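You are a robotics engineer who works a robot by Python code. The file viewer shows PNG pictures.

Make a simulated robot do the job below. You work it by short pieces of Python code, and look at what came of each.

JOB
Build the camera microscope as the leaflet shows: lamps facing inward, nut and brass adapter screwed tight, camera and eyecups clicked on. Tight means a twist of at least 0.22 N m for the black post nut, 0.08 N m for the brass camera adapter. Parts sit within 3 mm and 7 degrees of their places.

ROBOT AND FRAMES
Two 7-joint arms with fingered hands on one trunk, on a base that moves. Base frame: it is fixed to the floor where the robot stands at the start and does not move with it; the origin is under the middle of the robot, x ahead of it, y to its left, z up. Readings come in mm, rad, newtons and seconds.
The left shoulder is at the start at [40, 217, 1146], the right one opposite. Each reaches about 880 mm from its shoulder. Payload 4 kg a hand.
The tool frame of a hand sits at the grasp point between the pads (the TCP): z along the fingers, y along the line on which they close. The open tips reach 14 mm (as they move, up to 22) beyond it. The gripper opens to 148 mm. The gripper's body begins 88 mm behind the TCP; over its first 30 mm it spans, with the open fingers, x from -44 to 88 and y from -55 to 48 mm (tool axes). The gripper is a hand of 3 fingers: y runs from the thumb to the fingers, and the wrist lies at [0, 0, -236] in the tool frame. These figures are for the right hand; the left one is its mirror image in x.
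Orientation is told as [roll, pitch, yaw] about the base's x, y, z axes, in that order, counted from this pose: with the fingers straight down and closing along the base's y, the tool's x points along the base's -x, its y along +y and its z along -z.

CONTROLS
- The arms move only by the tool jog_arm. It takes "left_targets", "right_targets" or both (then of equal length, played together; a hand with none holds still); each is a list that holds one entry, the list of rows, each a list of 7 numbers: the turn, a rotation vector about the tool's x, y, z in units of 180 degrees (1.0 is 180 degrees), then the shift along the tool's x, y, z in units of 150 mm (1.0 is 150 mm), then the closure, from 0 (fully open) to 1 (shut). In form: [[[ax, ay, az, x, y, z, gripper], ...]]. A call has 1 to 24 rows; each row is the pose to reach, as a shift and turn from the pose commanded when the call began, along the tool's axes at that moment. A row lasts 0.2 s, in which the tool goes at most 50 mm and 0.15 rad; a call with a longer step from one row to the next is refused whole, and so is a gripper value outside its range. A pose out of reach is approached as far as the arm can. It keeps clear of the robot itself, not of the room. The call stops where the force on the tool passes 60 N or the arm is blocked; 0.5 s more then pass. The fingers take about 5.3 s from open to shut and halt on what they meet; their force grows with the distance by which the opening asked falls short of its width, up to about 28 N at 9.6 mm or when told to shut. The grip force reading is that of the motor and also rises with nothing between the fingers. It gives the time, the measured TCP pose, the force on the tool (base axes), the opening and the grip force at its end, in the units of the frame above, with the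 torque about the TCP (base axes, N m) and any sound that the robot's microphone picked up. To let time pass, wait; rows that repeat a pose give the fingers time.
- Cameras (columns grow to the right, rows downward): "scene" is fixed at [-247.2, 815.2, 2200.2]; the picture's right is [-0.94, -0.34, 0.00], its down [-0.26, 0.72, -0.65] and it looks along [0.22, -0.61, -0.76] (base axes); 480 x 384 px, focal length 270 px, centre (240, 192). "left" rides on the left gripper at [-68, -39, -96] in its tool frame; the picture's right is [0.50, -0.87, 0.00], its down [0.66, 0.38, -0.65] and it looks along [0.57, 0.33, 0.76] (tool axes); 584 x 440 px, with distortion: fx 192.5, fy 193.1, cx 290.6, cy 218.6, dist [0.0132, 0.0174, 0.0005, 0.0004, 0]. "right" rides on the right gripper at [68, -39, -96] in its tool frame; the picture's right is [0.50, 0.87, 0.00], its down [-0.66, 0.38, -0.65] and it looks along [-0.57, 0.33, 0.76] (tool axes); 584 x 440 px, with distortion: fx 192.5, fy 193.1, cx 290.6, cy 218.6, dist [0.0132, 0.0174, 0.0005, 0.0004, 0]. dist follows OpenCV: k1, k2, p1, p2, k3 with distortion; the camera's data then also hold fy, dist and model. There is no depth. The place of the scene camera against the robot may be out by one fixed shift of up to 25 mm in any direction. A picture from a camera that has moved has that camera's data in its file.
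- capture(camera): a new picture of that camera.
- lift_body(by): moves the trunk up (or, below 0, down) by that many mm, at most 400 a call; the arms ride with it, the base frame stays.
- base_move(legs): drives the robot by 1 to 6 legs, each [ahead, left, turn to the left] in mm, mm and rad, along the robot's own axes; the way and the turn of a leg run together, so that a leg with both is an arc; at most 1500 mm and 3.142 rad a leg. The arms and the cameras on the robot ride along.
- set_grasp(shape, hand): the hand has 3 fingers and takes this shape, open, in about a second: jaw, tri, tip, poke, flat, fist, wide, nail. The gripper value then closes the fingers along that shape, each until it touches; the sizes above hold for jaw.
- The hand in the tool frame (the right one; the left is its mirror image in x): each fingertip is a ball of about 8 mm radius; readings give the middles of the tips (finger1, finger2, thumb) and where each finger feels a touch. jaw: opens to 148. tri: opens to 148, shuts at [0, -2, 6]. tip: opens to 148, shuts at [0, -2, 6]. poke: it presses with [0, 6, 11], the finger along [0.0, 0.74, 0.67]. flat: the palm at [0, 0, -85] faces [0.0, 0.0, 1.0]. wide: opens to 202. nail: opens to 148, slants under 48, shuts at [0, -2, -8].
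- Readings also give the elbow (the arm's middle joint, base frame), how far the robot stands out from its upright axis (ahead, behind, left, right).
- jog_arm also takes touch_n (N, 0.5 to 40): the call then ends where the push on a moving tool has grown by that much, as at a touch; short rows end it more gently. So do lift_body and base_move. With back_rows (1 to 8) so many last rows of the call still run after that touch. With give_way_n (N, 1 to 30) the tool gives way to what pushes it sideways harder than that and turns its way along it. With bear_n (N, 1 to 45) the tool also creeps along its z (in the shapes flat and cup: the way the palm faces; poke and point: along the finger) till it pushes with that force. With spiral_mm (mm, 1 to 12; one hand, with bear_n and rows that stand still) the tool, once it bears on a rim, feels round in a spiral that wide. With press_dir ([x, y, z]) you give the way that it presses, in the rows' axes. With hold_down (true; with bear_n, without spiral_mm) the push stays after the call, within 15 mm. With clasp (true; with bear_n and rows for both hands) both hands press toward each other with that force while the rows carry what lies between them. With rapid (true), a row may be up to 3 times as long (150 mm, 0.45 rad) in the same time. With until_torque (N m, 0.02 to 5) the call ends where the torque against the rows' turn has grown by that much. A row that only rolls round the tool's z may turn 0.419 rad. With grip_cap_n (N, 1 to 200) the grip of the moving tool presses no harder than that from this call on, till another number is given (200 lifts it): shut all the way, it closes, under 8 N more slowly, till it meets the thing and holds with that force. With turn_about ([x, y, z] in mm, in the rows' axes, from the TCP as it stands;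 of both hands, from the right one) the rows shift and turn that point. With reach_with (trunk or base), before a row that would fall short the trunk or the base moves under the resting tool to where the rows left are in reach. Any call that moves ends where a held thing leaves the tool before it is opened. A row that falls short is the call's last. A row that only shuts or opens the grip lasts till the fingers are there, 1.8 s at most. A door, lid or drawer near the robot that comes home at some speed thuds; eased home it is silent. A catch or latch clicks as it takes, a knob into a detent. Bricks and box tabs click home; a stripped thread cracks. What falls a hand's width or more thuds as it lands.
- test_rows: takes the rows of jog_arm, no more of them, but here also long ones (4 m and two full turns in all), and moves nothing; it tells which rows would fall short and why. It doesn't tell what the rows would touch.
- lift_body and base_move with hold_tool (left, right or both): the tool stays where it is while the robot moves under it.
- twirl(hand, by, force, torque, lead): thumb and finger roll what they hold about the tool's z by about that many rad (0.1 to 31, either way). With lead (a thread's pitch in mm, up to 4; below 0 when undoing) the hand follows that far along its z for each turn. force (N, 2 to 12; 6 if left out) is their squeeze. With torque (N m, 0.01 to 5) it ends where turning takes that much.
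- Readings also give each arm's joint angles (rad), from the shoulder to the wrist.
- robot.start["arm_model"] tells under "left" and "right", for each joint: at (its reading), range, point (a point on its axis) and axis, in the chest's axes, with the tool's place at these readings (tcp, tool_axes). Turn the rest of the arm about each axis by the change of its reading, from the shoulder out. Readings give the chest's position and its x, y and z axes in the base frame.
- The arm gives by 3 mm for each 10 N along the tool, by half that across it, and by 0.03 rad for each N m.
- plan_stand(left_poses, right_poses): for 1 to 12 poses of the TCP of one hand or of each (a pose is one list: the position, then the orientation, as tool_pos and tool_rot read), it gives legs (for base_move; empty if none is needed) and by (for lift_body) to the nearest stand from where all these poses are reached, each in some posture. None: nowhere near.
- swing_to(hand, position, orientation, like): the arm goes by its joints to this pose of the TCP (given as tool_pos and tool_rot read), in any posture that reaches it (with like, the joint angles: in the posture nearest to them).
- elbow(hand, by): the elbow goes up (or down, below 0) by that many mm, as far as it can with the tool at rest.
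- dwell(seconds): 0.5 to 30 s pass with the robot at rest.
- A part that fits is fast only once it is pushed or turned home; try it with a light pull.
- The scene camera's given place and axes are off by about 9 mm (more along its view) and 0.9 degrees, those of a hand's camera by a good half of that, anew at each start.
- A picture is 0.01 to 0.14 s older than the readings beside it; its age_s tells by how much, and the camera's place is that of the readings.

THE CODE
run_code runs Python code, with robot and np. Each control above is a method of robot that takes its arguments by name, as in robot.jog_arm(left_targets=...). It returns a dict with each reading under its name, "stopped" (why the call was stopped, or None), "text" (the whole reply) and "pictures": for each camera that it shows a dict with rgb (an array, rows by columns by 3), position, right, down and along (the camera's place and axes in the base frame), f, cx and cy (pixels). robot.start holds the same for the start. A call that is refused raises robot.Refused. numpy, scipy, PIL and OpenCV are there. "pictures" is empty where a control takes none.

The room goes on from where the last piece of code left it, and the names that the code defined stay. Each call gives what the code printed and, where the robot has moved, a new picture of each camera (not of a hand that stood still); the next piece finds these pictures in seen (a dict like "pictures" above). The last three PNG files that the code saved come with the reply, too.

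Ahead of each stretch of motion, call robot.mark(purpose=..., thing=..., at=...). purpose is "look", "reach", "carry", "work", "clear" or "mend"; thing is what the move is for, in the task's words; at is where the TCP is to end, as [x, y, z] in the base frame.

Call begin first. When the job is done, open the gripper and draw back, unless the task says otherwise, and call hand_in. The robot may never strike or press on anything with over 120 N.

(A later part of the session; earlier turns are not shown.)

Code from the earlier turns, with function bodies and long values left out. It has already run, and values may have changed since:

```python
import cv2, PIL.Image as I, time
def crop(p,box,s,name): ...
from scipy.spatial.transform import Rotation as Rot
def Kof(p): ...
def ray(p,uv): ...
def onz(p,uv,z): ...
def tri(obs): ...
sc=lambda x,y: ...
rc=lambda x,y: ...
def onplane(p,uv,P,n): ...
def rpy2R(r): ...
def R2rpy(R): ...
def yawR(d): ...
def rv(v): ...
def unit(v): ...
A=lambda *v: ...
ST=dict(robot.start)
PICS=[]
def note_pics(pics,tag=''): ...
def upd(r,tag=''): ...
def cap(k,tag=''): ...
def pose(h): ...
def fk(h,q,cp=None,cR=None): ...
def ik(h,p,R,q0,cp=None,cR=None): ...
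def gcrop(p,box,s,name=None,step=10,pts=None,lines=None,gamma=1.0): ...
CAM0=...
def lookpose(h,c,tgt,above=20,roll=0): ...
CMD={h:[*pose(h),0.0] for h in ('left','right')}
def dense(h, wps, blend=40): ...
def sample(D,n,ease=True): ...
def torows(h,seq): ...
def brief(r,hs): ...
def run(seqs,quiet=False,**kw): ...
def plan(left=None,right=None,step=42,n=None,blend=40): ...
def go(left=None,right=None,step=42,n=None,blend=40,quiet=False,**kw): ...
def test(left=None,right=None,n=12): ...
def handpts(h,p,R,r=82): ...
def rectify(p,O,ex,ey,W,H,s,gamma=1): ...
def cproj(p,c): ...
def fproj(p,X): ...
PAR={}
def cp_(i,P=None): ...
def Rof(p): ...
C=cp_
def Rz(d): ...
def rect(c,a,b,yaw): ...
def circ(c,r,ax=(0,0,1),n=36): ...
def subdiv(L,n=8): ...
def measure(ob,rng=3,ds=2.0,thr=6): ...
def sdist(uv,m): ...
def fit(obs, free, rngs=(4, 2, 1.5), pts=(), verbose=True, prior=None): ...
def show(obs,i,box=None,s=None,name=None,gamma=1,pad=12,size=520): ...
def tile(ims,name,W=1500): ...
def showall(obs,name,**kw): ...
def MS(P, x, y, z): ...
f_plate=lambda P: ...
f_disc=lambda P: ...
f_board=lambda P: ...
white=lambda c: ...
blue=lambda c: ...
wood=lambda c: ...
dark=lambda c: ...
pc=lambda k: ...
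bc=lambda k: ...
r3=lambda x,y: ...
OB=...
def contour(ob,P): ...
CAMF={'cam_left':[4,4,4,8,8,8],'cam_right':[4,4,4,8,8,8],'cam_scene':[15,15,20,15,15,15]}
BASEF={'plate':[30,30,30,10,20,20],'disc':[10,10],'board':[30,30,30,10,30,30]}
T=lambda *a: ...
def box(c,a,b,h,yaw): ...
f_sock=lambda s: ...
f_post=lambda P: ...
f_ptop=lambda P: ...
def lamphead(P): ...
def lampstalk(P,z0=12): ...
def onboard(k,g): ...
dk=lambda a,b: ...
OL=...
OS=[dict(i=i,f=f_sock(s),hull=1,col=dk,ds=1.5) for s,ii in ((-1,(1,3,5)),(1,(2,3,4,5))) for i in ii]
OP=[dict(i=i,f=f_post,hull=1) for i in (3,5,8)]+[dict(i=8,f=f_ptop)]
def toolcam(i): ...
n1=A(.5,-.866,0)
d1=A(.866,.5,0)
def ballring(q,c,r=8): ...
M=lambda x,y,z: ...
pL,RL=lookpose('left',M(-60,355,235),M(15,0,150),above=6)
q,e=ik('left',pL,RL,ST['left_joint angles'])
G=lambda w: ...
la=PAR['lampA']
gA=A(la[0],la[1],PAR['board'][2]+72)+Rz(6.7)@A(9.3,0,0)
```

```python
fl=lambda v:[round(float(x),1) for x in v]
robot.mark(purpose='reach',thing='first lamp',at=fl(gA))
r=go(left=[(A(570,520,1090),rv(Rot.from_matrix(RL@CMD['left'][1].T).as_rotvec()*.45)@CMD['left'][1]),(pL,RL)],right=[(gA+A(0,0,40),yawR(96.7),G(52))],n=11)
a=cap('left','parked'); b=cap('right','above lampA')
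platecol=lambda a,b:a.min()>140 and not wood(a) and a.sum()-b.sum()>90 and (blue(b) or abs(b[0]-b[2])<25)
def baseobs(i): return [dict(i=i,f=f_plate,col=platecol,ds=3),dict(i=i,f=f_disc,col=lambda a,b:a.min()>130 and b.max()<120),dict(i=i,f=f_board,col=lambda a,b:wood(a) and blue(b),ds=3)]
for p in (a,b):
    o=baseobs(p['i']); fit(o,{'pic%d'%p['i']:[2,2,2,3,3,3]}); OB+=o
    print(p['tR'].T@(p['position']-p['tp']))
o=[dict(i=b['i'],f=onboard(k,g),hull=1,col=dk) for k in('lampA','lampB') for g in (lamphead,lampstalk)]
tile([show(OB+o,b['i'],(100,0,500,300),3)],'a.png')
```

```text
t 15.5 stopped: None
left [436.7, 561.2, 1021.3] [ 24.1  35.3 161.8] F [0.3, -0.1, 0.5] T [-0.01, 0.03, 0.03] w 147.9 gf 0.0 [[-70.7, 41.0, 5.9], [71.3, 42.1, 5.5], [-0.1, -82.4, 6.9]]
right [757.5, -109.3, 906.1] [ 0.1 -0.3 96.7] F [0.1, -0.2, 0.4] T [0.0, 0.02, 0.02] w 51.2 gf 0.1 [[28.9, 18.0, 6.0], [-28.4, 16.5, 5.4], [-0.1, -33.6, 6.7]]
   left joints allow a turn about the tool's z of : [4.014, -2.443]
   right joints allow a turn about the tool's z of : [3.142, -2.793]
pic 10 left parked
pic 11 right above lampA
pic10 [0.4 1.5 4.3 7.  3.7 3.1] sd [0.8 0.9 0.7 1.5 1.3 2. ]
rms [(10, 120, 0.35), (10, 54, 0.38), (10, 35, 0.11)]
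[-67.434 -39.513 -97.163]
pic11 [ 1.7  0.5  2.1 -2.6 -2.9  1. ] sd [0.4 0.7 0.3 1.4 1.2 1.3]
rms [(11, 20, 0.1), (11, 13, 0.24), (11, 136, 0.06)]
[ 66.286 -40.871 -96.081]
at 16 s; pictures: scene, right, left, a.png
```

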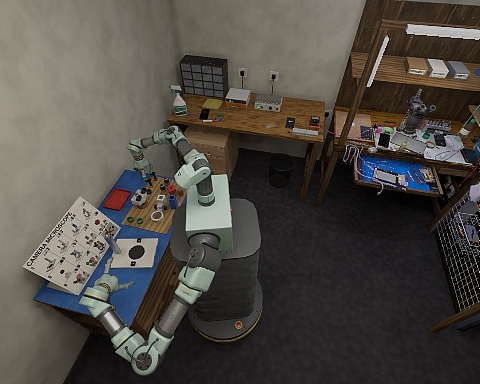

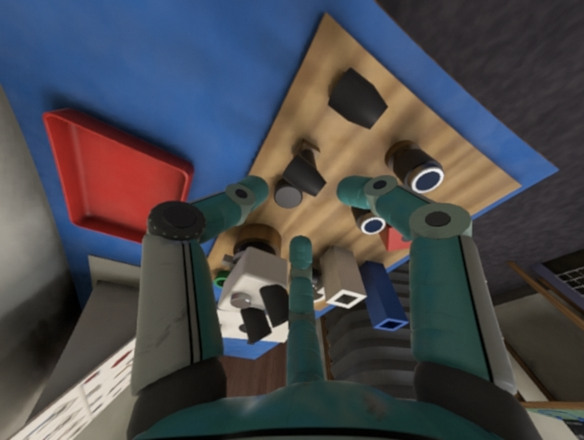

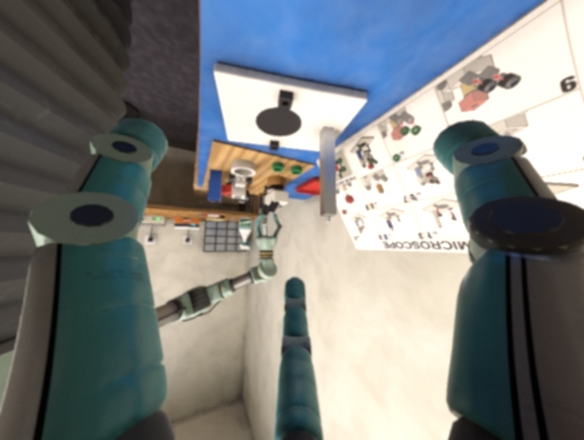

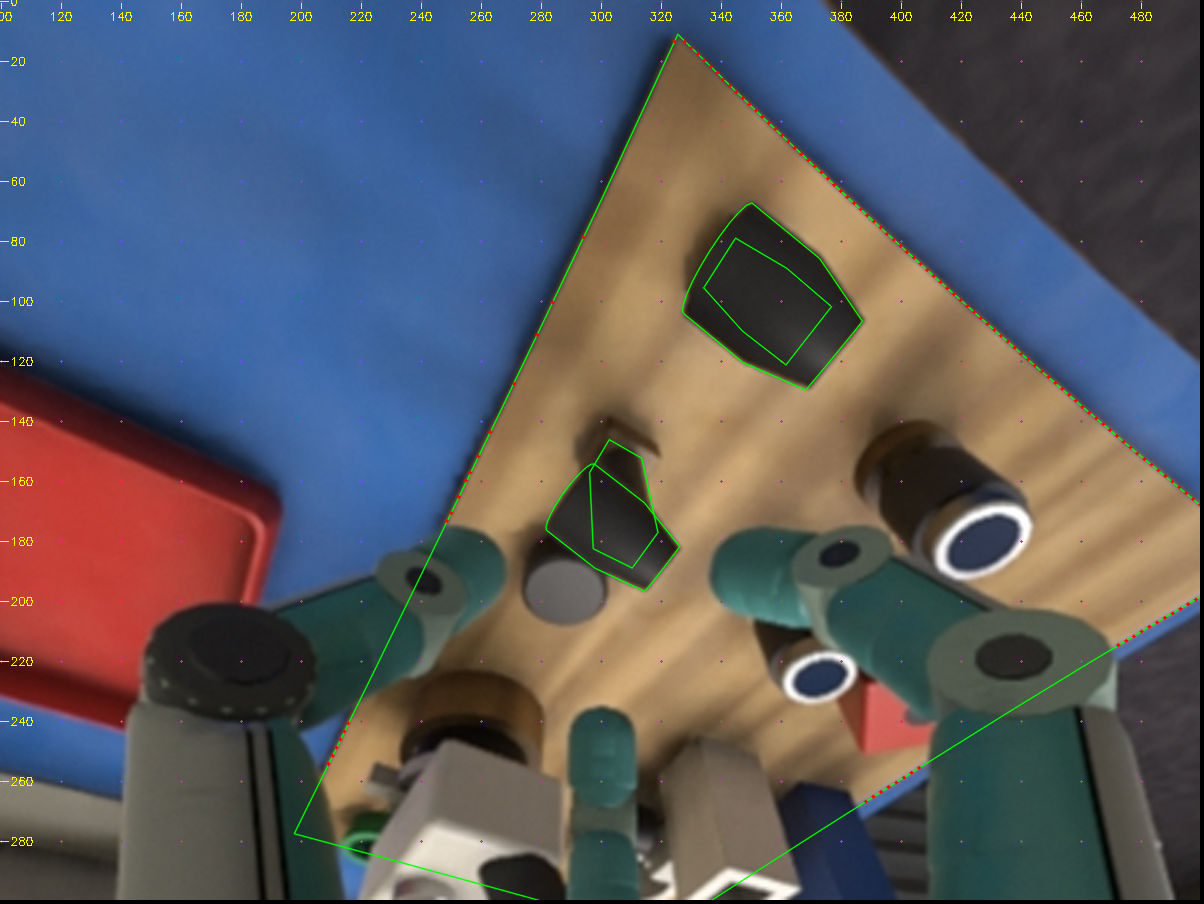

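```python
PS=[.9,.9,.9,1.5,1.5,1.5]
OL+=[dict(i=11,f=onboard(k,lamphead),hull=1,col=dk,ds=1.5) for k in('lampA','lampB')]+[dict(i=11,f=onboard('lampA',lampstalk),hull=1,col=dk,ds=1.5)]
OS+=[dict(i=10,f=f_sock(s),hull=1,col=dk,ds=1.5) for s in (1,-1)]
OP+=[dict(i=10,f=f_post,hull=1)]
t0=time.time()
fit(OB+OL+OS+OP,{**BASEF,**CAMF,'lampA':[10,10,3],'lampB':[10,10,3],'lampshape':[8,15,6,6,6,3,3,2],'sock':[5,5,4,5],'post':[5,0,4,10],**{'pic%d'%i:PS for i in (1,2,3,4,5,8,9,10,11)}},rngs=(2,1.5))
print(time.time()-t0)
def vtool(i):
    q=C(i); t=toolcam(i); R=q['R']@t['R'].T; return q['position']-R@t['position'],R
for i in (1,3,5,9,11,2,4,8,10):
    p,R=vtool(i); print(i,p,np.degrees(R2rpy(R)),'reading-vision (tool axes)',R.T@(PICS[i]['tp']-p))
tile([show(OB+OS+OP,10,(190,50,390,230),5),gcrop(toolcam(11),(200,150,400,280),5,lines=[ballring(toolcam(11),t) for t in PICS[11]['tips']],step=20)],'a.png',W=1100)
```

```text
plate [558.4 354.6 803.1  21.9 239.  179.6] sd [0.5 0.5 1.9 0.1 0.5 0.4]
disc [-14.3  44.4] sd [0.2 0.1]
board [630.7  -8.9 791.4   6.6 299.8 419.9] sd [0.6 0.6 1.9 0.1 0.6 0.8]
cam_left [ -2.7  -1.6   9.6   6.7  -5.8 -13.8] sd [0.8 1.8 1.3 1.6 1.9 1.5]
cam_right [-6.7 -0.6 -7.  -0.6  0.1 -4.5] sd [0.8 1.4 1.8 1.2 1.4 1.4]
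cam_scene [  4.3   7.7   4.4  -3.5  -6.8 -18.6] sd [ 9.1 10.3  6.6  5.1  5.2  4.6]
lampA [ 751.2 -110.8    7.8] sd [0.8 0.8 0.6]
lampB [ 758.7 -175.5    6.3] sd [0.9 0.9 0.3]
lampshape [ 65.   26.2 -15.2   0.7  18.5   7.8  11.8  13.8] sd [0.4 0.8 0.3 0.6 0.3 0.1 0.1 0.2]
sock [-14.2  72.   20.4  13.6] sd [0.2 0.2 0.2 0.4]
post [ 85.5   0.   23.7 179.5] sd [0.3 0.1 0.7]
pic1 [-0.2  0.5 -0.5 -0.1 -1.  -0.7] sd [0.7 0.6 0.6 1.2 1.1 0.9]
pic2 [-0.5 -0.4  0.1  0.2  0.  -0.4] sd [0.7 0.6 0.7 1.4 1.2 1.1]
pic3 [ 0.1 -0.5 -0.6  0.4  0.1  1.3] sd [0.7 0.7 0.6 1.2 1.1 0.9]
pic4 [-0.2  0.3 -0.  -0.4 -0.4 -0.3] sd [0.7 0.7 0.7 1.3 1.2 1.1]
pic5 [-0.5 -0.2 -0.3  0.2  0.6 -0.1] sd [0.7 0.7 0.7 1.3 1.2 1. ]
pic8 [ 0.2  0.1  0.3  0.1 -2.5 -1.2] sd [0.7 0.7 0.7 1.2 1.3 1.3]
pic9 [-0.1 -0.4 -0.5  0.9  0.4 -1.7] sd [0.6 0.6 0.5 1.  1.  1. ]
pic10 [ 0.3 -0.1  0.2  0.3  2.7  1.4] sd [0.7 0.7 0.8 1.2 1.1 1.3]
pic11 [ 0.5  0.5  1.5 -1.4 -0.1  1. ] sd [0.6 0.6 0.5 1.  1.  1. ]
rms [(1, 48, 0.24), (1, 36, 0.16), (2, 129, 0.26), (2, 100, 0.15), (3, 59, 0.17), (3, 42, 0.15), (4, 104, 0.1), (4, 91, 0.08), (5, 129, 0.21), (5, 70, 0.11), (7, 25, 0.19), (7, 23, 0.1), (9, 65, 0.22), (9, 32, 0.12), (1, 164, 0.07), (2, 25, 0.09), (3, 145, 0.07), (4, 27, 0.05), (5, 86, 0.09), (7, 21, 0.12), (8, 13, 0.17), (9, 166, 0.07), (10, 120, 0.46), (10, 54, 0.18), (10, 35, 0.18), (11, 20, 0.1), (11, 13, 0.14), (11, 135, 0.07), (1, 22, 0.21), (3, 19, 0.21), (7, 10, 0.12), (9, 54, 0.08), (1, 11, 0.05), (3, 19, 0.18), (7, 10, 0.1), (9, 84, 0.06), (1, 25, 0.21), (3, 19, 0.11), (7, 3, 0.32), (1, 27, 0.26), (3, 20, 0.23), (7, 4, 0.38), (11, 56, 0.12), (11, 97, 0.1), (11, 19, 0.06), (1, 13, 0.24), (3, 9, 0.32), (5, 25, 0.22), (2, 39, 0.21), (3, 10, 0.33), (4, 25, 0.11), (5, 18, 0.13), (10, 27, 0.11), (10, 17, 0.37), (3, 56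, 0.19), (5, 55, 0.28), (8, 89, 0.1), (8, 84, 0.08), (10, 93, 0.2)]
106.15512251853943
1 [ 442.301  -98.232 1024.034] [ 0.043  0.078 -0.095] reading-vision (tool axes) [ 0.6   -1.068 -0.966]
3 [ 442.977  -98.106 1143.875] [-0.043  0.126 -0.106] reading-vision (tool axes) [ 0.572 -2.394  0.478]
5 [ 523.253  334.598 1145.554] [ 0.107  0.083 26.373] reading-vision (tool axes) [ 1.116 -0.784  0.554]
9 [ 714.504 -103.627 1010.213] [-0.114 -0.215 97.841] reading-vision (tool axes) [ 2.996  0.011 -0.898]
11 [ 757.572 -106.695  905.446] [ 0.283 -0.307 96.81 ] reading-vision (tool axes) [ 2.574  0.384 -0.666]
2 [ 385.61   236.467 1063.467] [-0.02   0.077  0.041] reading-vision (tool axes) [-0.79   0.032 -0.334]
4 [ 386.017  236.817 1183.635] [-0.164  0.191  0.059] reading-vision (tool axes) [-0.987  0.484  0.83 ]
8 [ 703.841  465.791 1073.599] [  11.961   19.784 -166.85 ] reading-vision (tool axes) [-0.534 -1.717  0.308]
10 [ 437.606  562.303 1022.378] [ 23.998  35.418 161.939] reading-vision (tool axes) [-1.048  0.979  1.069]
at 16 s; pictures: a.png
```

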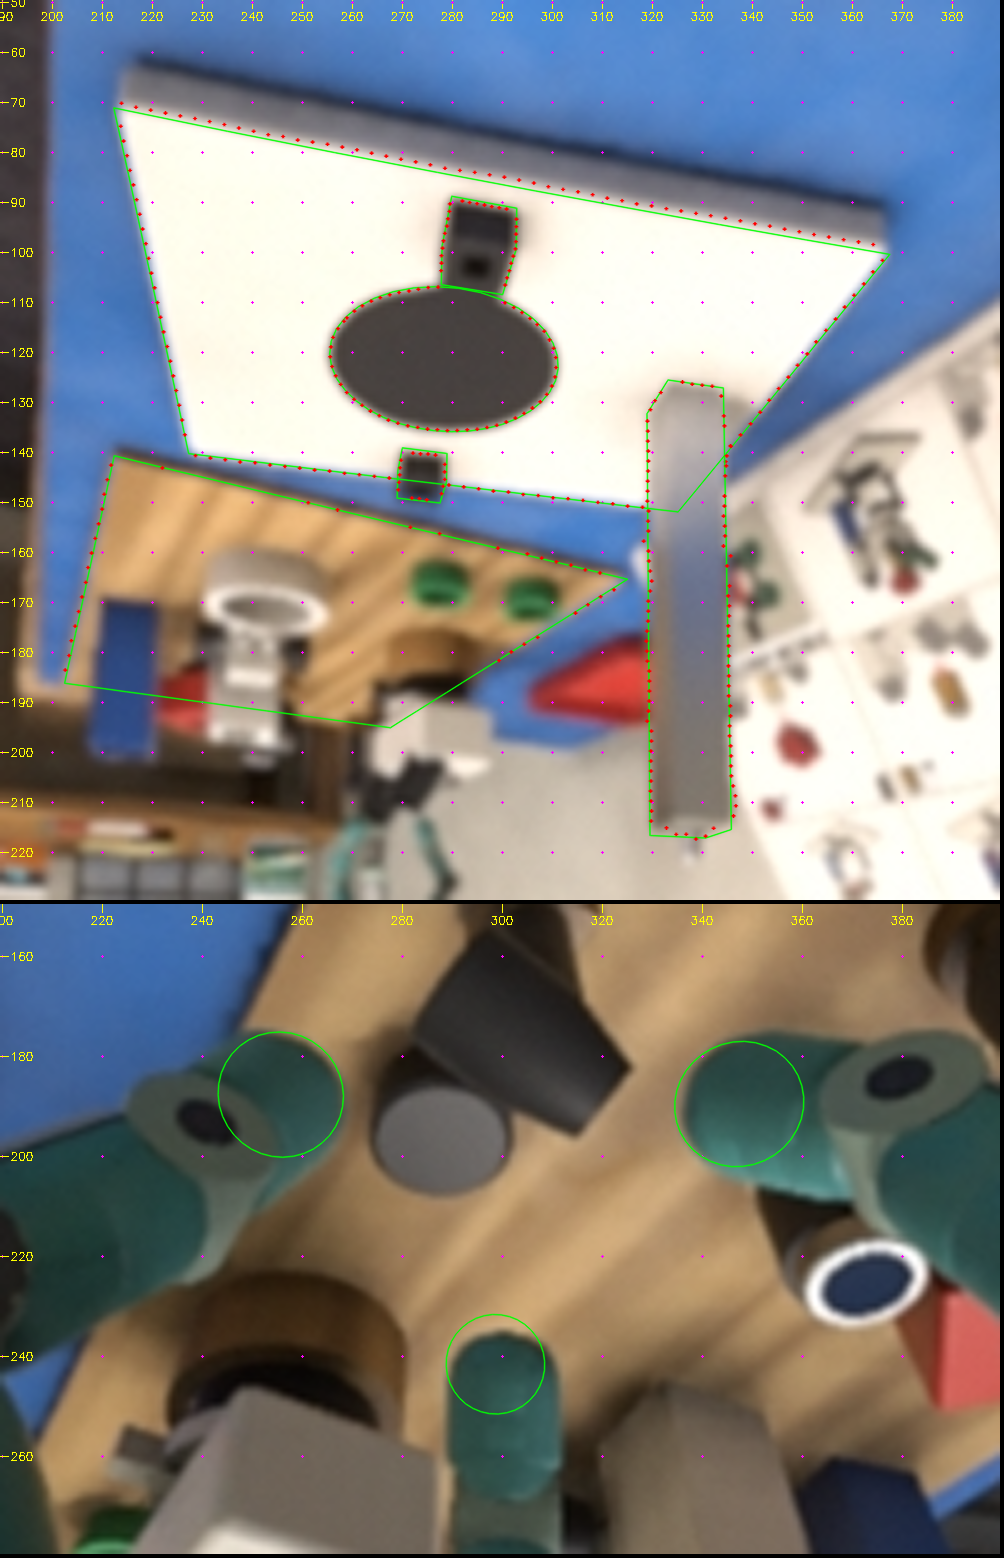

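```python
class Rec(dict):
    def __init__(s,d): super().__init__(d); s.used=set()
    def __getitem__(s,k): s.used.add(k); return super().__getitem__(k)
    def get(s,k,d=None): s.used.add(k); return super().get(k,d)
def fit(obs,free,rngs=(4,2,1.5),pts=(),verbose=True,prior=None):
    for k in free:
        if k not in PAR: PAR[k]=np.zeros(6)
    sg={k:np.broadcast_to(A(v),PAR[k].shape) for k,v in free.items()}
    pr={k:(np.zeros(6) if k[:4]=='cam_' or k[:3]=='pic' else PAR[k].copy()) for k in free}
    if prior: pr.update(prior)
    idx=[(k,j) for k in free for j in range(len(PAR[k])) if sg[k][j]>0]
    x0=np.array([pr[k][j] for k,j in idx]); s0=np.array([sg[k][j] for k,j in idx])
    def mk(x):
        P={k:v.copy() for k,v in PAR.items()}
        for (k,j),v in zip(idx,x): P[k][j]=v
        return P
    x=np.array([PAR[k][j] for k,j in idx])
    for rg in rngs:
        for ob in obs: measure(ob,rg)
        c=max(.5,rg/3)
        terms=[((lambda P,ob=ob:sdist(contour(ob,P),ob['m'])),ob.get('w',1)*min(1,np.sqrt(25/len(ob['m'])))/.4,c) for ob in obs if len(ob['m'])]
        terms+=[((lambda P,i=i,f=f,uv=uv:fproj(cp_(i,P),f(P))[0]-A(uv)),1/.6,1e3) for i,f,uv in pts]
        for it in range(7):
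            P=mk(x); Hs=np.diag(1/s0**2); g=(x-x0)/s0**2
            for f,w,cc in terms:
                Pr=Rec(P); r=f(Pr); cols=[n for n,(k,j) in enumerate(idx) if k in Pr.used]
                if not cols: continue
                J=np.zeros((len(r),len(cols)))
                for m_,n in enumerate(cols):
                    k,j=idx[n]; P[k][j]+=1e-3; J[:,m_]=(f(P)-r)/1e-3; P[k][j]-=1e-3
                W=w*w/(1+(r/cc)**2); W[np.abs(J).max(1)>50]=0
                Hs[np.ix_(cols,cols)]+=J.T@(J*W[:,None]); g[cols]+=J.T@(W*r)
            dx=-np.linalg.solve(Hs,g); x=x+dx
            if np.abs(dx).max()<.02: break
        PAR.update(mk(x))
    sd=np.sqrt(np.diag(np.linalg.inv(Hs)))
    if verbose:
        for k in free:
            if verbose==2 and k[:3]=='pic': continue
            print(k,PAR[k].round(1),'sd',np.array([sd[n] for n,(kk,j) in enumerate(idx) if kk==k]).round(1))
        if verbose!=2: print('rms',[(ob['i'],len(ob['m']),round(float(np.median(np.abs(sdist(contour(ob,PAR),ob['m'])))),2)) for ob in obs if len(ob['m'])])
        if pts: print('pts',[(i,(fproj(cp_(i),f(PAR))[0]-A(uv)).round(1).tolist()) for i,f,uv in pts])
CAM0['right']=(A(67.55,-39,-96)-0.6*A(.5,.866,0),CAM0['right'][1])
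def cmdfor(i,p,R=None):
    # command that brings the true (seen) tool pose to p,R ; picture i was taken at the present command
    vp,vR=vtool(i); c=CMD['right']
    return c[0]+(A(p)-vp),(c[1] if R is None else R@vR.T@c[1])
la=PAR['lampA']; gA=A(la[0],la[1],PAR['board'][2]+72)+Rz(6.7)@A(7.7,0,0)
pc_,Rc_=cmdfor(11,gA,yawR(96.7)); print(gA,pc_)
r=go(right=[(pc_,Rc_,G(46))],n=3,touch_n=5)
if not r['stopped']:
    r=go(right=[(None,None,1.0)],n=1,grip_cap_n=14); print(r['text'])
b=cap('right','lampA gripped'); print(vtool(b['i'])[0])
show([dict(i=b['i'],f=onboard('lampA',g),hull=1) for g in (lamphead,lampstalk)],b['i'],(220,130,380,270),6,'a.png',gamma=.6)
pass
```

```text
[ 758.866 -109.874  863.434] [ 760.259 -111.399  863.198]
t 17.6 stopped: None
right [759.7, -111.5, 865.2] [-0.3  0.1 96.7] F [-1.0, -0.7, -0.4] T [0.02, -0.03, -0.01] w 46.6 gf 0.0 [[28.0, 15.4, 6.1], [-26.3, 16.2, 6.9], [0.2, -30.6, 6.9]]
   right joints allow a turn about the tool's z of : [3.142, -2.793]
t 19.5 stopped: None
right [759.6, -111.2, 865.1] [-0.4  0.2 96.7] F [0.9, 0.9, 3.3] T [0.0, 0.0, -0.05] w 23.4 gf 14.0 [[14.8, 5.8, 3.6], [-15.8, 6.1, 4.0], [-0.2, -14.0, 2.5]]
   left_mean force : [0.1, -0.06, -0.02]
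   right_mean force : [0.02, -0.14, 1.13]
   right_touch : [[9.4, 7.1, 9.9], [-10.6, 7.7, 9.8], [1.0, -13.8, 11.1]]
   right joints allow a turn about the tool's z of : [3.142, -2.793]
t: 19.5
left_tool_pos: [436.4, 561.4, 1021.2]
left_tool_rot: [0.42, 0.614, 2.825]
left_ft_force: [0.4, 0.0, 0.5]
left_mean force: [0.1, -0.06, -0.02]
left_torque: [-0.03, 0.03, 0.0]
left_grip_width: 147.9
left_finger_force: 0.1
left_shape: jaw
left_fingertips: [[-70.7, 41.0, 5.9], [71.3, 42.1, 5.5], [-0.1, -82.4, 6.9]]
left_joint angles: [0.887, 0.88, -0.824, 1.96, -1.951, 1.499, 1.087]
left_elbow: [84.9, 767.7, 1122.6]
right_tool_pos: [759.6, -111.2, 865.1]
right_tool_rot: [-0.007, 0.004, 1.688]
right_ft_force: [0.9, 0.9, 3.3]
right_mean force: [0.02, -0.14, 1.13]
right_torque: [0.0, 0.0, -0.05]
right_grip_width: 23.4
right_finger_force: 14.0
right_shape: jaw
right_fingertips: [[14.8, 5.8, 3.6], [-15.8, 6.1, 4.0], [-0.2, -14.0, 2.5]]
right_touch: [[9.4, 7.1, 9.9], [-10.6, 7.7, 9.8], [1.0, -13.8, 11.1]]
right_joint angles: [1.381, 1.169, -1.883, 1.07, -1.756, 1.293, -0.145]
right_elbow: [508.2, -164.9, 1224.0]
right joints allow a turn about the tool's z of: [3.142, -2.793]
trunk travel left (down, up): [-435.0, 70.0]
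robot x, y, heading: [82.5, 228.4, 0.461]
stands out: [545.0, 276.0, 563.0, 711.0]
chest position: [87.8, 228.2, 1263.4]
chest axes: [[0.8947, 0.4467, -0.0036], [-0.4467, 0.8947, 0.0005], [0.0035, 0.0011, 1.0]]
pic 12 right lampA gripped
[ 759.436 -110.44   865.08 ]
at 19 s; pictures: scene, right, a.png
```

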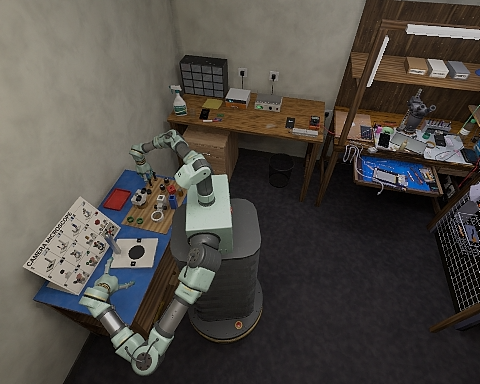

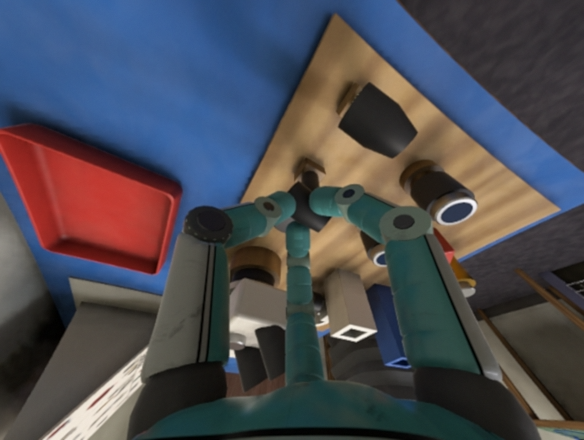

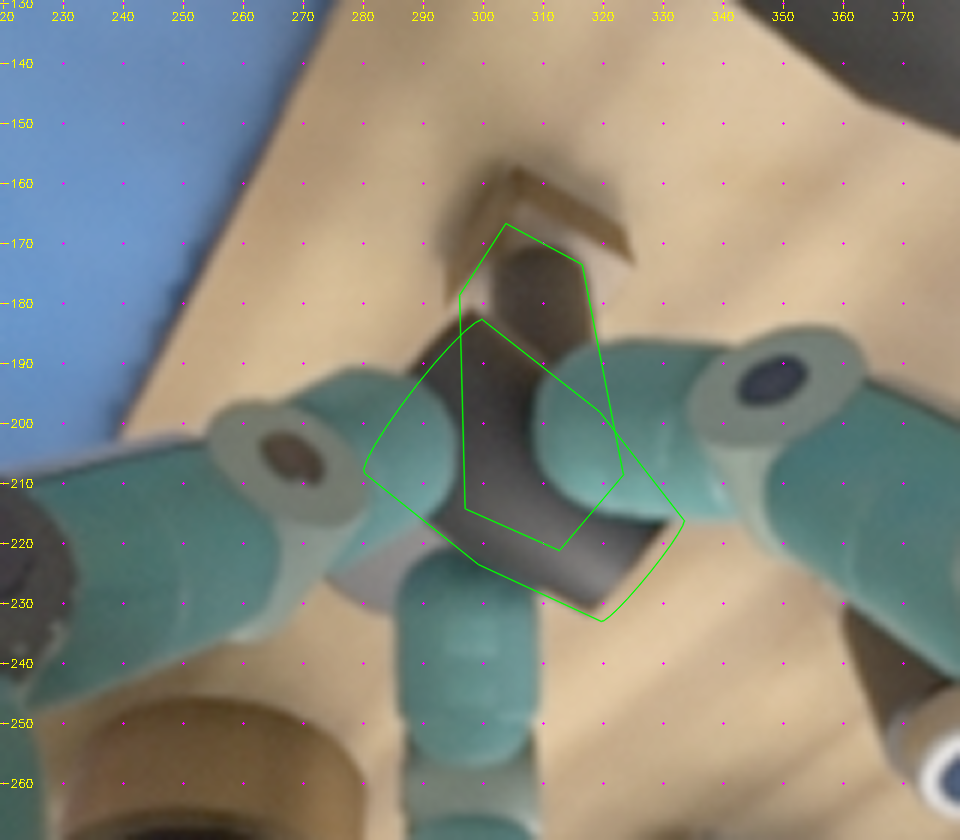

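```python
CAM0['right']=(A(67.55,-39,-96),CAM0['right'][1]); CAM0['left']=(A(-67.55,-39,-96),CAM0['left'][1])
def truetool(i,P):
    p=PICS[i]
    if 'R0' not in p: p['R0']=Rof(p)
    d=P.get('pic%d'%i,np.zeros(6)); t,Rc=CAM0[p['cam']]; R=p['R0']@rv(d[3:]/1000)@Rc.T
    return p['position']+p['R0']@d[:3]-R@t,R
PAR['tipr']=A([8.2])
def f_tip(i,k):
    def f(P):
        p,R=truetool(i,P); t=PICS[i]['tips'][k]; c=p+R@t; q=cp_(i,P); v=unit(c-q['position']); rr=np.hypot(t[0],t[1])
        a=np.radians(np.interp(rr,[14,33,60,82],[55,35,15,-10])*(1 if k<2 or rr<20 else .2)); d=R@A(-t[0]/rr*np.sin(a),-t[1]/rr*np.sin(a),np.cos(a))
        u=unit(d-v*(d@v)); w=np.cross(v,u); s=np.linspace(-1.2,1.2,15)
        return c+P['tipr'][0]*(np.outer(np.cos(s),u)+np.outer(np.sin(s),w))
    return f
teal=lambda c:c[1]>c[0]+9 and c[1]>c[2]-9
OT=[dict(i=i,f=f_tip(i,k),col=lambda a,b:teal(a) and not teal(b),ds=2,w=.25,thr=4) for i in (1,5,9,11,12,2,4,8) for k in range(3)]
keep={k:PAR[k].copy() for k in('cam_left','cam_right')}
fit(OT,{'cam_right':[9,9,9,0,0,0],'cam_left':[9,9,9,0,0,0],'tipr':[.5]},rngs=(6,4,3,2))
for h in('right','left'): print(h,'tool-frame shift',CAM0[h][1]@PAR['cam_'+h][:3],'before',CAM0[h][1]@keep['cam_'+h][:3])
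tile([show(OT,i,size=720) for i in (1,9,11,12,2)],'a.png')
```

```text
cam_right [-7.2 -2.7 -2.7 -0.6  0.1 -4.5] sd [0.1 0.2 0.3]
cam_left [ -2.9  -3.   12.9   6.7  -5.8 -13.8] sd [0.1 0.2 0.2]
tipr [8.5] sd [0.1]
rms [(1, 23, 0.36), (1, 10, 0.62), (1, 21, 0.21), (5, 23, 0.38), (5, 10, 0.64), (5, 21, 0.24), (9, 12, 0.56), (9, 8, 0.41), (9, 18, 0.56), (11, 16, 0.88), (11, 12, 1.09), (11, 16, 0.89), (12, 15, 0.52), (12, 8, 0.7), (12, 15, 0.79), (2, 26, 0.1), (2, 11, 0.55), (2, 28, 0.19), (4, 23, 0.11), (4, 11, 0.39), (4, 28, 0.22), (8, 27, 0.26), (8, 11, 0.61), (8, 28, 0.86)]
right tool-frame shift [-0.328 -8.143 -0.257] before [ 0.97  -8.328 -4.87 ]
left tool-frame shift [ 3.875  5.573 11.717] before [3.071 4.892 8.315]
at 19 s; pictures: a.png
```

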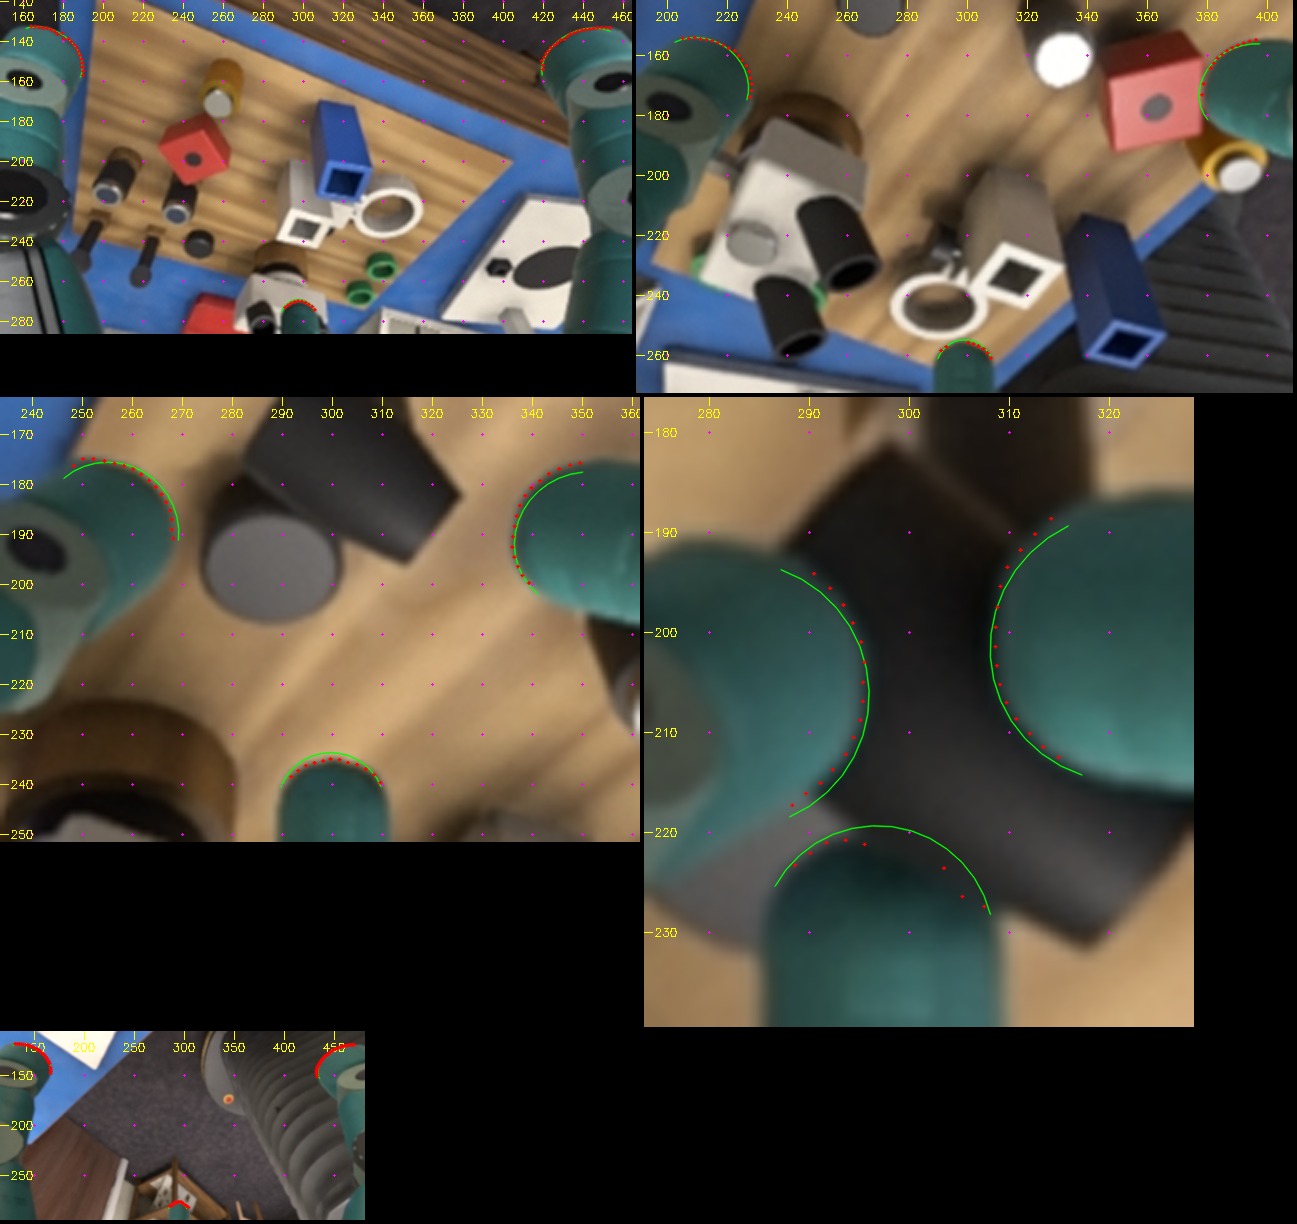

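```python
PAR['plate'][2]-=4.3; PAR['board'][2]-=4.3
def lampstalk(P,z0=12): w=P['lampshape'][7]; return np.vstack([circ((0,0,z0),w/2,n=20),circ((0,0,P['lampshape'][0]),w/2,n=20)])
OL=[dict(i=i,f=onboard(k,lamphead),hull=1,col=dk,ds=1.5) for k in('lampA','lampB') for i in (1,3,7,9,11)]+[dict(i=i,f=onboard(k,lampstalk),hull=1,col=dk,ds=1.5) for k in('lampA','lampB') for i in (1,3,7)]+[dict(i=11,f=onboard('lampA',lampstalk),hull=1,col=dk,ds=1.5),dict(i=12,f=onboard('lampB',lamphead),hull=1,col=dk,ds=1.5)]
for o in OB:
    if PICS[o['i']]['cam']=='left' and o['f'] is f_plate: o['w']=.3
OB.append(baseobs(12)[2])
fit(OB+OL+OS+OP+OT,{**BASEF,'cam_left':[9,9,9,8,8,8],'cam_right':[9,9,9,8,8,8],'cam_scene':CAMF['cam_scene'],'tipr':[.5],'lampA':[10,10,3],'lampB':[10,10,3],'lampshape':[8,15,6,6,6,3,3,2],'sock':[5,5,4,5],'post':[5,0,4,10],**{'pic%d'%i:[.6,.6,.6,1.2,1.2,1.2] for i in (1,2,3,4,5,8,9,10,11,12)}},rngs=(2,1.5),verbose=2)
print([(i,PAR['pic%d'%i].round(1)) for i in (1,3,5,9,11,12)])
vtool=lambda i:truetool(i,PAR)
print(vtool(12)[0],CMD['right'][0])
la=PAR['lampA']; ls=PAR['lampshape']; front=ls[4]*np.cos(np.radians(ls[1]))+ls[6]*np.sin(np.radians(ls[1])); print('front rim',front)
gA=A(la[0],la[1],PAR['board'][2]+ls[0]+3.5)+Rz(6.7)@A(front-14,0,0); print(gA)
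```

```text
plate [558.5 354.3 800.5  22.  238.6 179.3] sd [0.4 0.3 0.5 0.1 0.4 0.4]
disc [-14.5  44.2] sd [0.2 0.1]
board [631.   -8.6 788.4   6.7 299.6 419.2] sd [0.3 0.3 0.5 0.1 0.3 0.4]
cam_left [ -3.2  -2.4  13.2  12.1  -4.7 -13. ] sd [0.2 0.2 0.2 1.2 1.2 1. ]
cam_right [-7.5 -2.5 -3.7 -1.   1.6 -4.9] sd [0.2 0.2 0.4 0.9 0.9 0.8]
cam_scene [  2.6   6.9  10.8  -5.5  -6.6 -18.7] sd [ 8.8 10.   5.8  4.9  5.   4.4]
tipr [8.4] sd [0.1]
lampA [ 748.4 -110.4    7.2] sd [0.4 0.3 0.6]
lampB [ 756.  -175.     6.6] sd [0.4 0.3 0.2]
lampshape [ 66.3  26.3 -11.7   4.2  22.    7.8  11.8  14.9] sd [0.4 0.7 0.2 0.4 0.2 0.1 0.1 0.2]
sock [-14.3  71.8  20.5  12.9] sd [0.2 0.1 0.2 0.3]
post [ 84.6   0.   23.5 178.1] sd [0.3 0.1 0.5]
[(1, array([-0.2,  0.4, -0.4, -0.4, -0.7, -0.5])), (3, array([ 0.2, -0.5, -0.5,  0.7,  0.3,  1.1])), (5, array([-0.2, -0.6, -0.5,  1.1,  0.1, -0.7])), (9, array([-0.3, -0.5, -1. ,  0.8,  0. , -1.9])), (11, array([ 0.3,  0.5,  1. , -1.5, -0.6,  0.4])), (12, array([-0.7,  0.2,  0.4, -0.7,  0.6,  1.3]))]
[ 760.12  -109.292  864.981] [ 760.259 -111.399  863.198]
front rim 24.9554282766768
[ 759.289 -109.151  858.155]
at 19 s; pictures: none, as the robot has not moved
```

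```python
robot.mark(purpose='mend',thing='first lamp, gripped too high',at=fl(gA))
pc_,Rc_=cmdfor(12,gA); c=CMD['right']
r=run({'right':[(c[0],c[1],G(46)),((c[0]+pc_)/2,c[1],G(46)),(pc_,c[1],G(46))]})
r=go(right=[(None,None,1.0)],n=1,grip_cap_n=14)
b=cap('right','lampA gripped'); print(vtool(b['i'])[0])
show([dict(i=b['i'],f=onboard('lampA',g),hull=1) for g in (lamphead,lampstalk)],b['i'],(220,130,380,270),6,'a.png',gamma=.6)
pass
```

```text
t 21.2 stopped: None
right [758.2, -111.3, 857.5] [-0.3 -0.1 96.7] F [-0.2, 0.3, -0.1] T [0.0, 0.0, 0.0] w 47.1 gf 0.0 [[27.3, 15.8, 5.8], [-27.2, 15.8, 6.3], [-0.1, -30.9, 6.0]]
   right joints allow a turn about the tool's z of : [3.142, -2.793]
t 22.8 stopped: None
right [758.2, -111.4, 857.0] [-0.3 -0.1 96.7] F [-0.6, 0.1, 0.0] T [-0.02, 0.03, 0.0] w 23.0 gf 14.5 [[17.4, 9.2, 5.3], [-17.1, 9.5, 4.9], [0.0, -15.6, 5.6]]
   left_mean force : [-0.14, 0.04, 0.19]
   right_mean force : [-0.11, -0.13, 0.04]
   right_touch : [[12.3, 8.5, 4.3], [-12.3, 9.2, 4.1], [0.0, -10.8, 3.6]]
   right joints allow a turn about the tool's z of : [3.142, -2.793]
pic 13 right lampA gripped
[ 758.79  -109.743  857.03 ]
at 23 s; pictures: scene, right, a.png
```

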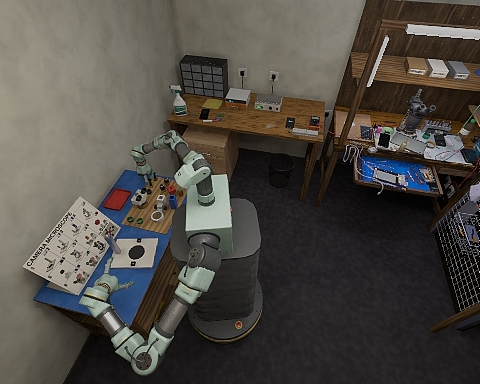

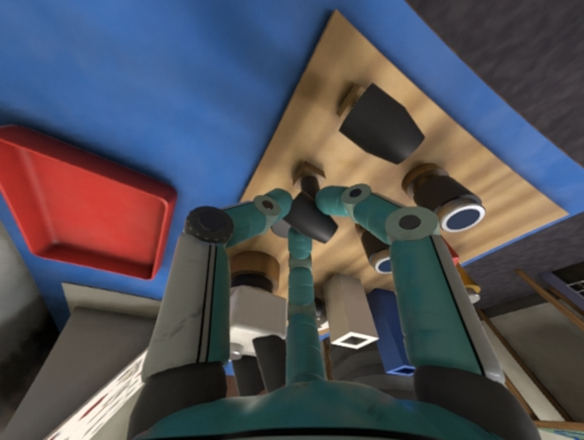

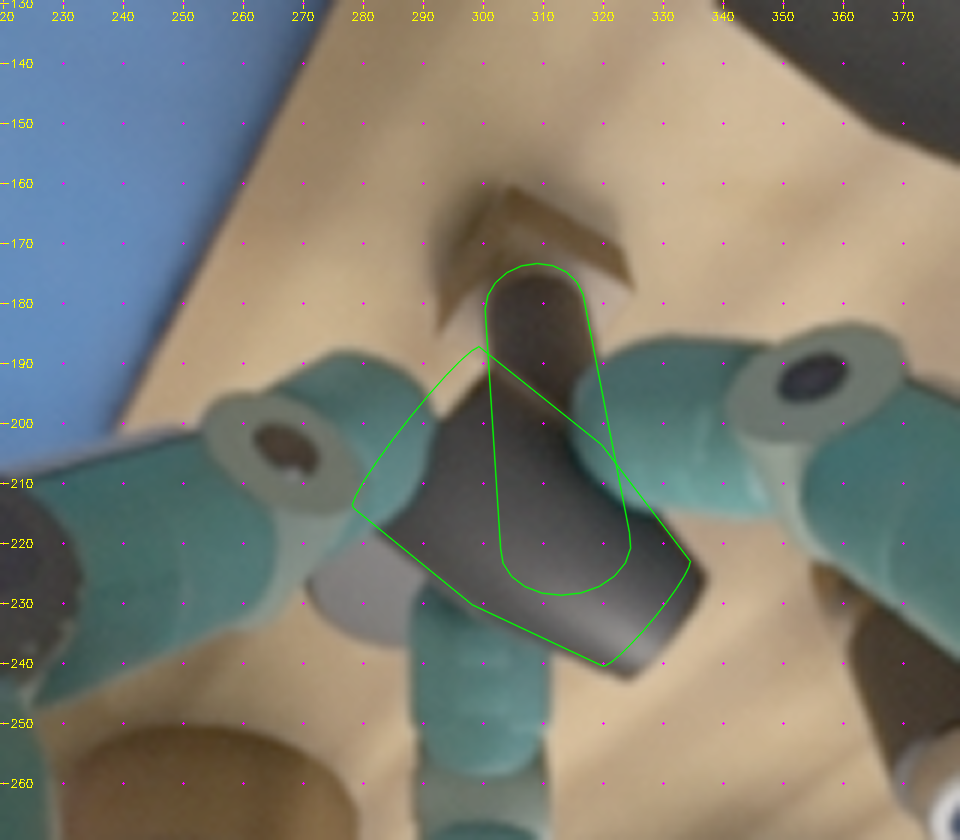

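```python
print('blue top',T((1,rc(645,320)),(3,r3(617,294)),(9,(352,256))))
print('white top',T((1,rc(563,415)),(3,r3(557,391)),(9,(316,233))))
print('tubeR',T((1,rc(482,620)),(3,r3(489,558)),(9,(261,231))))
print('tubeL',T((3,r3(580,585)),(9,(245,255))))
print('port',T((3,r3(512,587)),(9,(228,222))))
print('red',T((1,rc(342,278)),(3,r3(381,276)),(9,(363,177))))
print('brass',T((1,rc(392,168)),(3,r3(423,178)),(9,(391,199.5))))
print('nut',T((1,rc(355,452)),(3,r3(382,449)),(9,(268,142)),(11,(287.5,197))))
print('ep1',T((1,rc(172,349)),(3,r3(244,335)),(9,(366,117.5)),(11,(427,180))))
print('ep2',T((1,rc(309,390)),(3,r3(351,375)),(9,(332,161)),(11,(372.5,225))))
print('ring',T((1,rc(733,386)),(3,r3(697,383)),(9,(290,243))))
sL=M(PAR['sock'][0],PAR['sock'][1],0); tgt=sL+Rz(292)@A(12,0,0)+A(0,0,68.6+13+18); print(sL,tgt)
p0=CMD['right'][0]
wp=[(p0+A(0,0,50),),(A(735,-90,1000),yawR(85)),(A(580,200,1010),yawR(45)),(tgt+A(0,0,50),yawR(22)),(tgt,)]
test(right=wp,n=20)
```

```text
blue top (array([510.792, -12.241, 886.074]), [0.4, 0.4, 0.4])
white top (array([587.135,  -0.661, 866.375]), [0.4, 0.7, 0.3])
tubeR (array([687.034,  11.154, 915.194]), [1.4, 1.3, 0.3])
tubeL (array([678.577,  71.781, 915.083]), [0.0, 0.0])
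port (array([726.231,  48.62 , 890.65 ]), [0.3, 0.3])
red (array([ 589.814, -115.896,  833.854]), [0.2, 0.3, 0.4])
brass (array([ 524.609, -119.245,  841.572]), [0.3, 0.3, 0.5])
nut (array([733.167, -57.141, 801.246]), [0.6, 1.4, 0.8, 2.0])
ep1 (array([ 659.722, -171.318,  844.528]), [0.7, 0.7, 0.8, 0.6])
ep2 (array([ 652.588, -106.684,  845.315]), [0.4, 0.3, 0.5, 0.1])
ring (array([567.623,  99.916, 809.023]), [0.6, 0.1, 0.5])
[518.391 415.587 800.486] [522.886 404.461 900.086]
every row is in reach
right fingertips at the last pose, as now bent (base frame): [[503.0, 406.0, 897.0], [535.0, 419.0, 897.0], [528.0, 389.0, 897.0]]
at 23 s; pictures: scene
```

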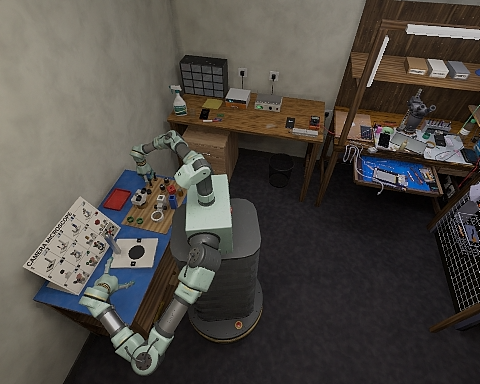

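```python
def weights(n):
    k=np.minimum(np.arange(n),np.arange(n)[::-1]); return np.interp(k,[0,1,2,3],[.22,.5,.82,1]) if n>=4 else np.ones(n)
def sample(D,n,ease=True):
    P,Q,G_=D; w=weights(n); s=np.cumsum(w)/w.sum()*(len(P)-1); out=[]
    for x in s:
        i=min(int(x),len(P)-2); f=x-i
        out.append((P[i]*(1-f)+P[i+1]*f, rv(Rot.from_matrix(Q[i+1]@Q[i].T).as_rotvec()*f)@Q[i], G_[i]*(1-f)+G_[i+1]*f))
    return out
def plan(left=None,right=None,step=46,n=None,blend=40):
    Ds={h:dense(h,w,blend) for h,w in (('left',left),('right',right)) if w}
    L=max(len(D[0]) for D in Ds.values())
    if n is None:
        n=1
        while L/weights(n).sum()*weights(n).max()>step: n+=1
    return {h:sample(D,n) for h,D in Ds.items()}
wp=[(p0+A(0,0,70),),(A(735,-70,1020),yawR(85)),(A(620,130,1020),yawR(55)),(tgt+A(0,0,60),yawR(22)),(tgt,)]
print(len(plan(right=wp)['right']))
robot.mark(purpose='carry',thing='first lamp to the far socket',at=fl(tgt-A(0,0,31)))
r=go(right=wp)
a=cap('left','lampA over socket'); b=cap('right','lampA over socket'); print(vtool(b['i'])[0])
tile([gcrop(b,(240,110,370,260),6,gamma=.7),gcrop(a,(255,80,320,165),10,gamma=.7)],'a.png')
```

```text
20
t 23.9 stopped: stopped in row 4 (right hand): the held thing left the tool; the commanded pose is now the measured one
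right [758.4, -108.5, 920.3] [-0.3  0.1 96.3] F [0.2, -0.4, 0.1] T [-0.04, -0.04, 0.03] w 7.8 gf 0.0 [[10.0, 6.5, 6.3], [-10.7, 5.9, 5.8], [1.2, -10.8, 6.1]]
   right joints allow a turn about the tool's z of : [3.142, -2.793]
   stopped in row 4 (right hand) : the held thing left the tool; the commanded pose is now the measured one
pic 14 left lampA over socket
pic 15 right lampA over socket
[ 757.143 -106.318  919.461]
at 24 s; pictures: scene, right, a.png
```

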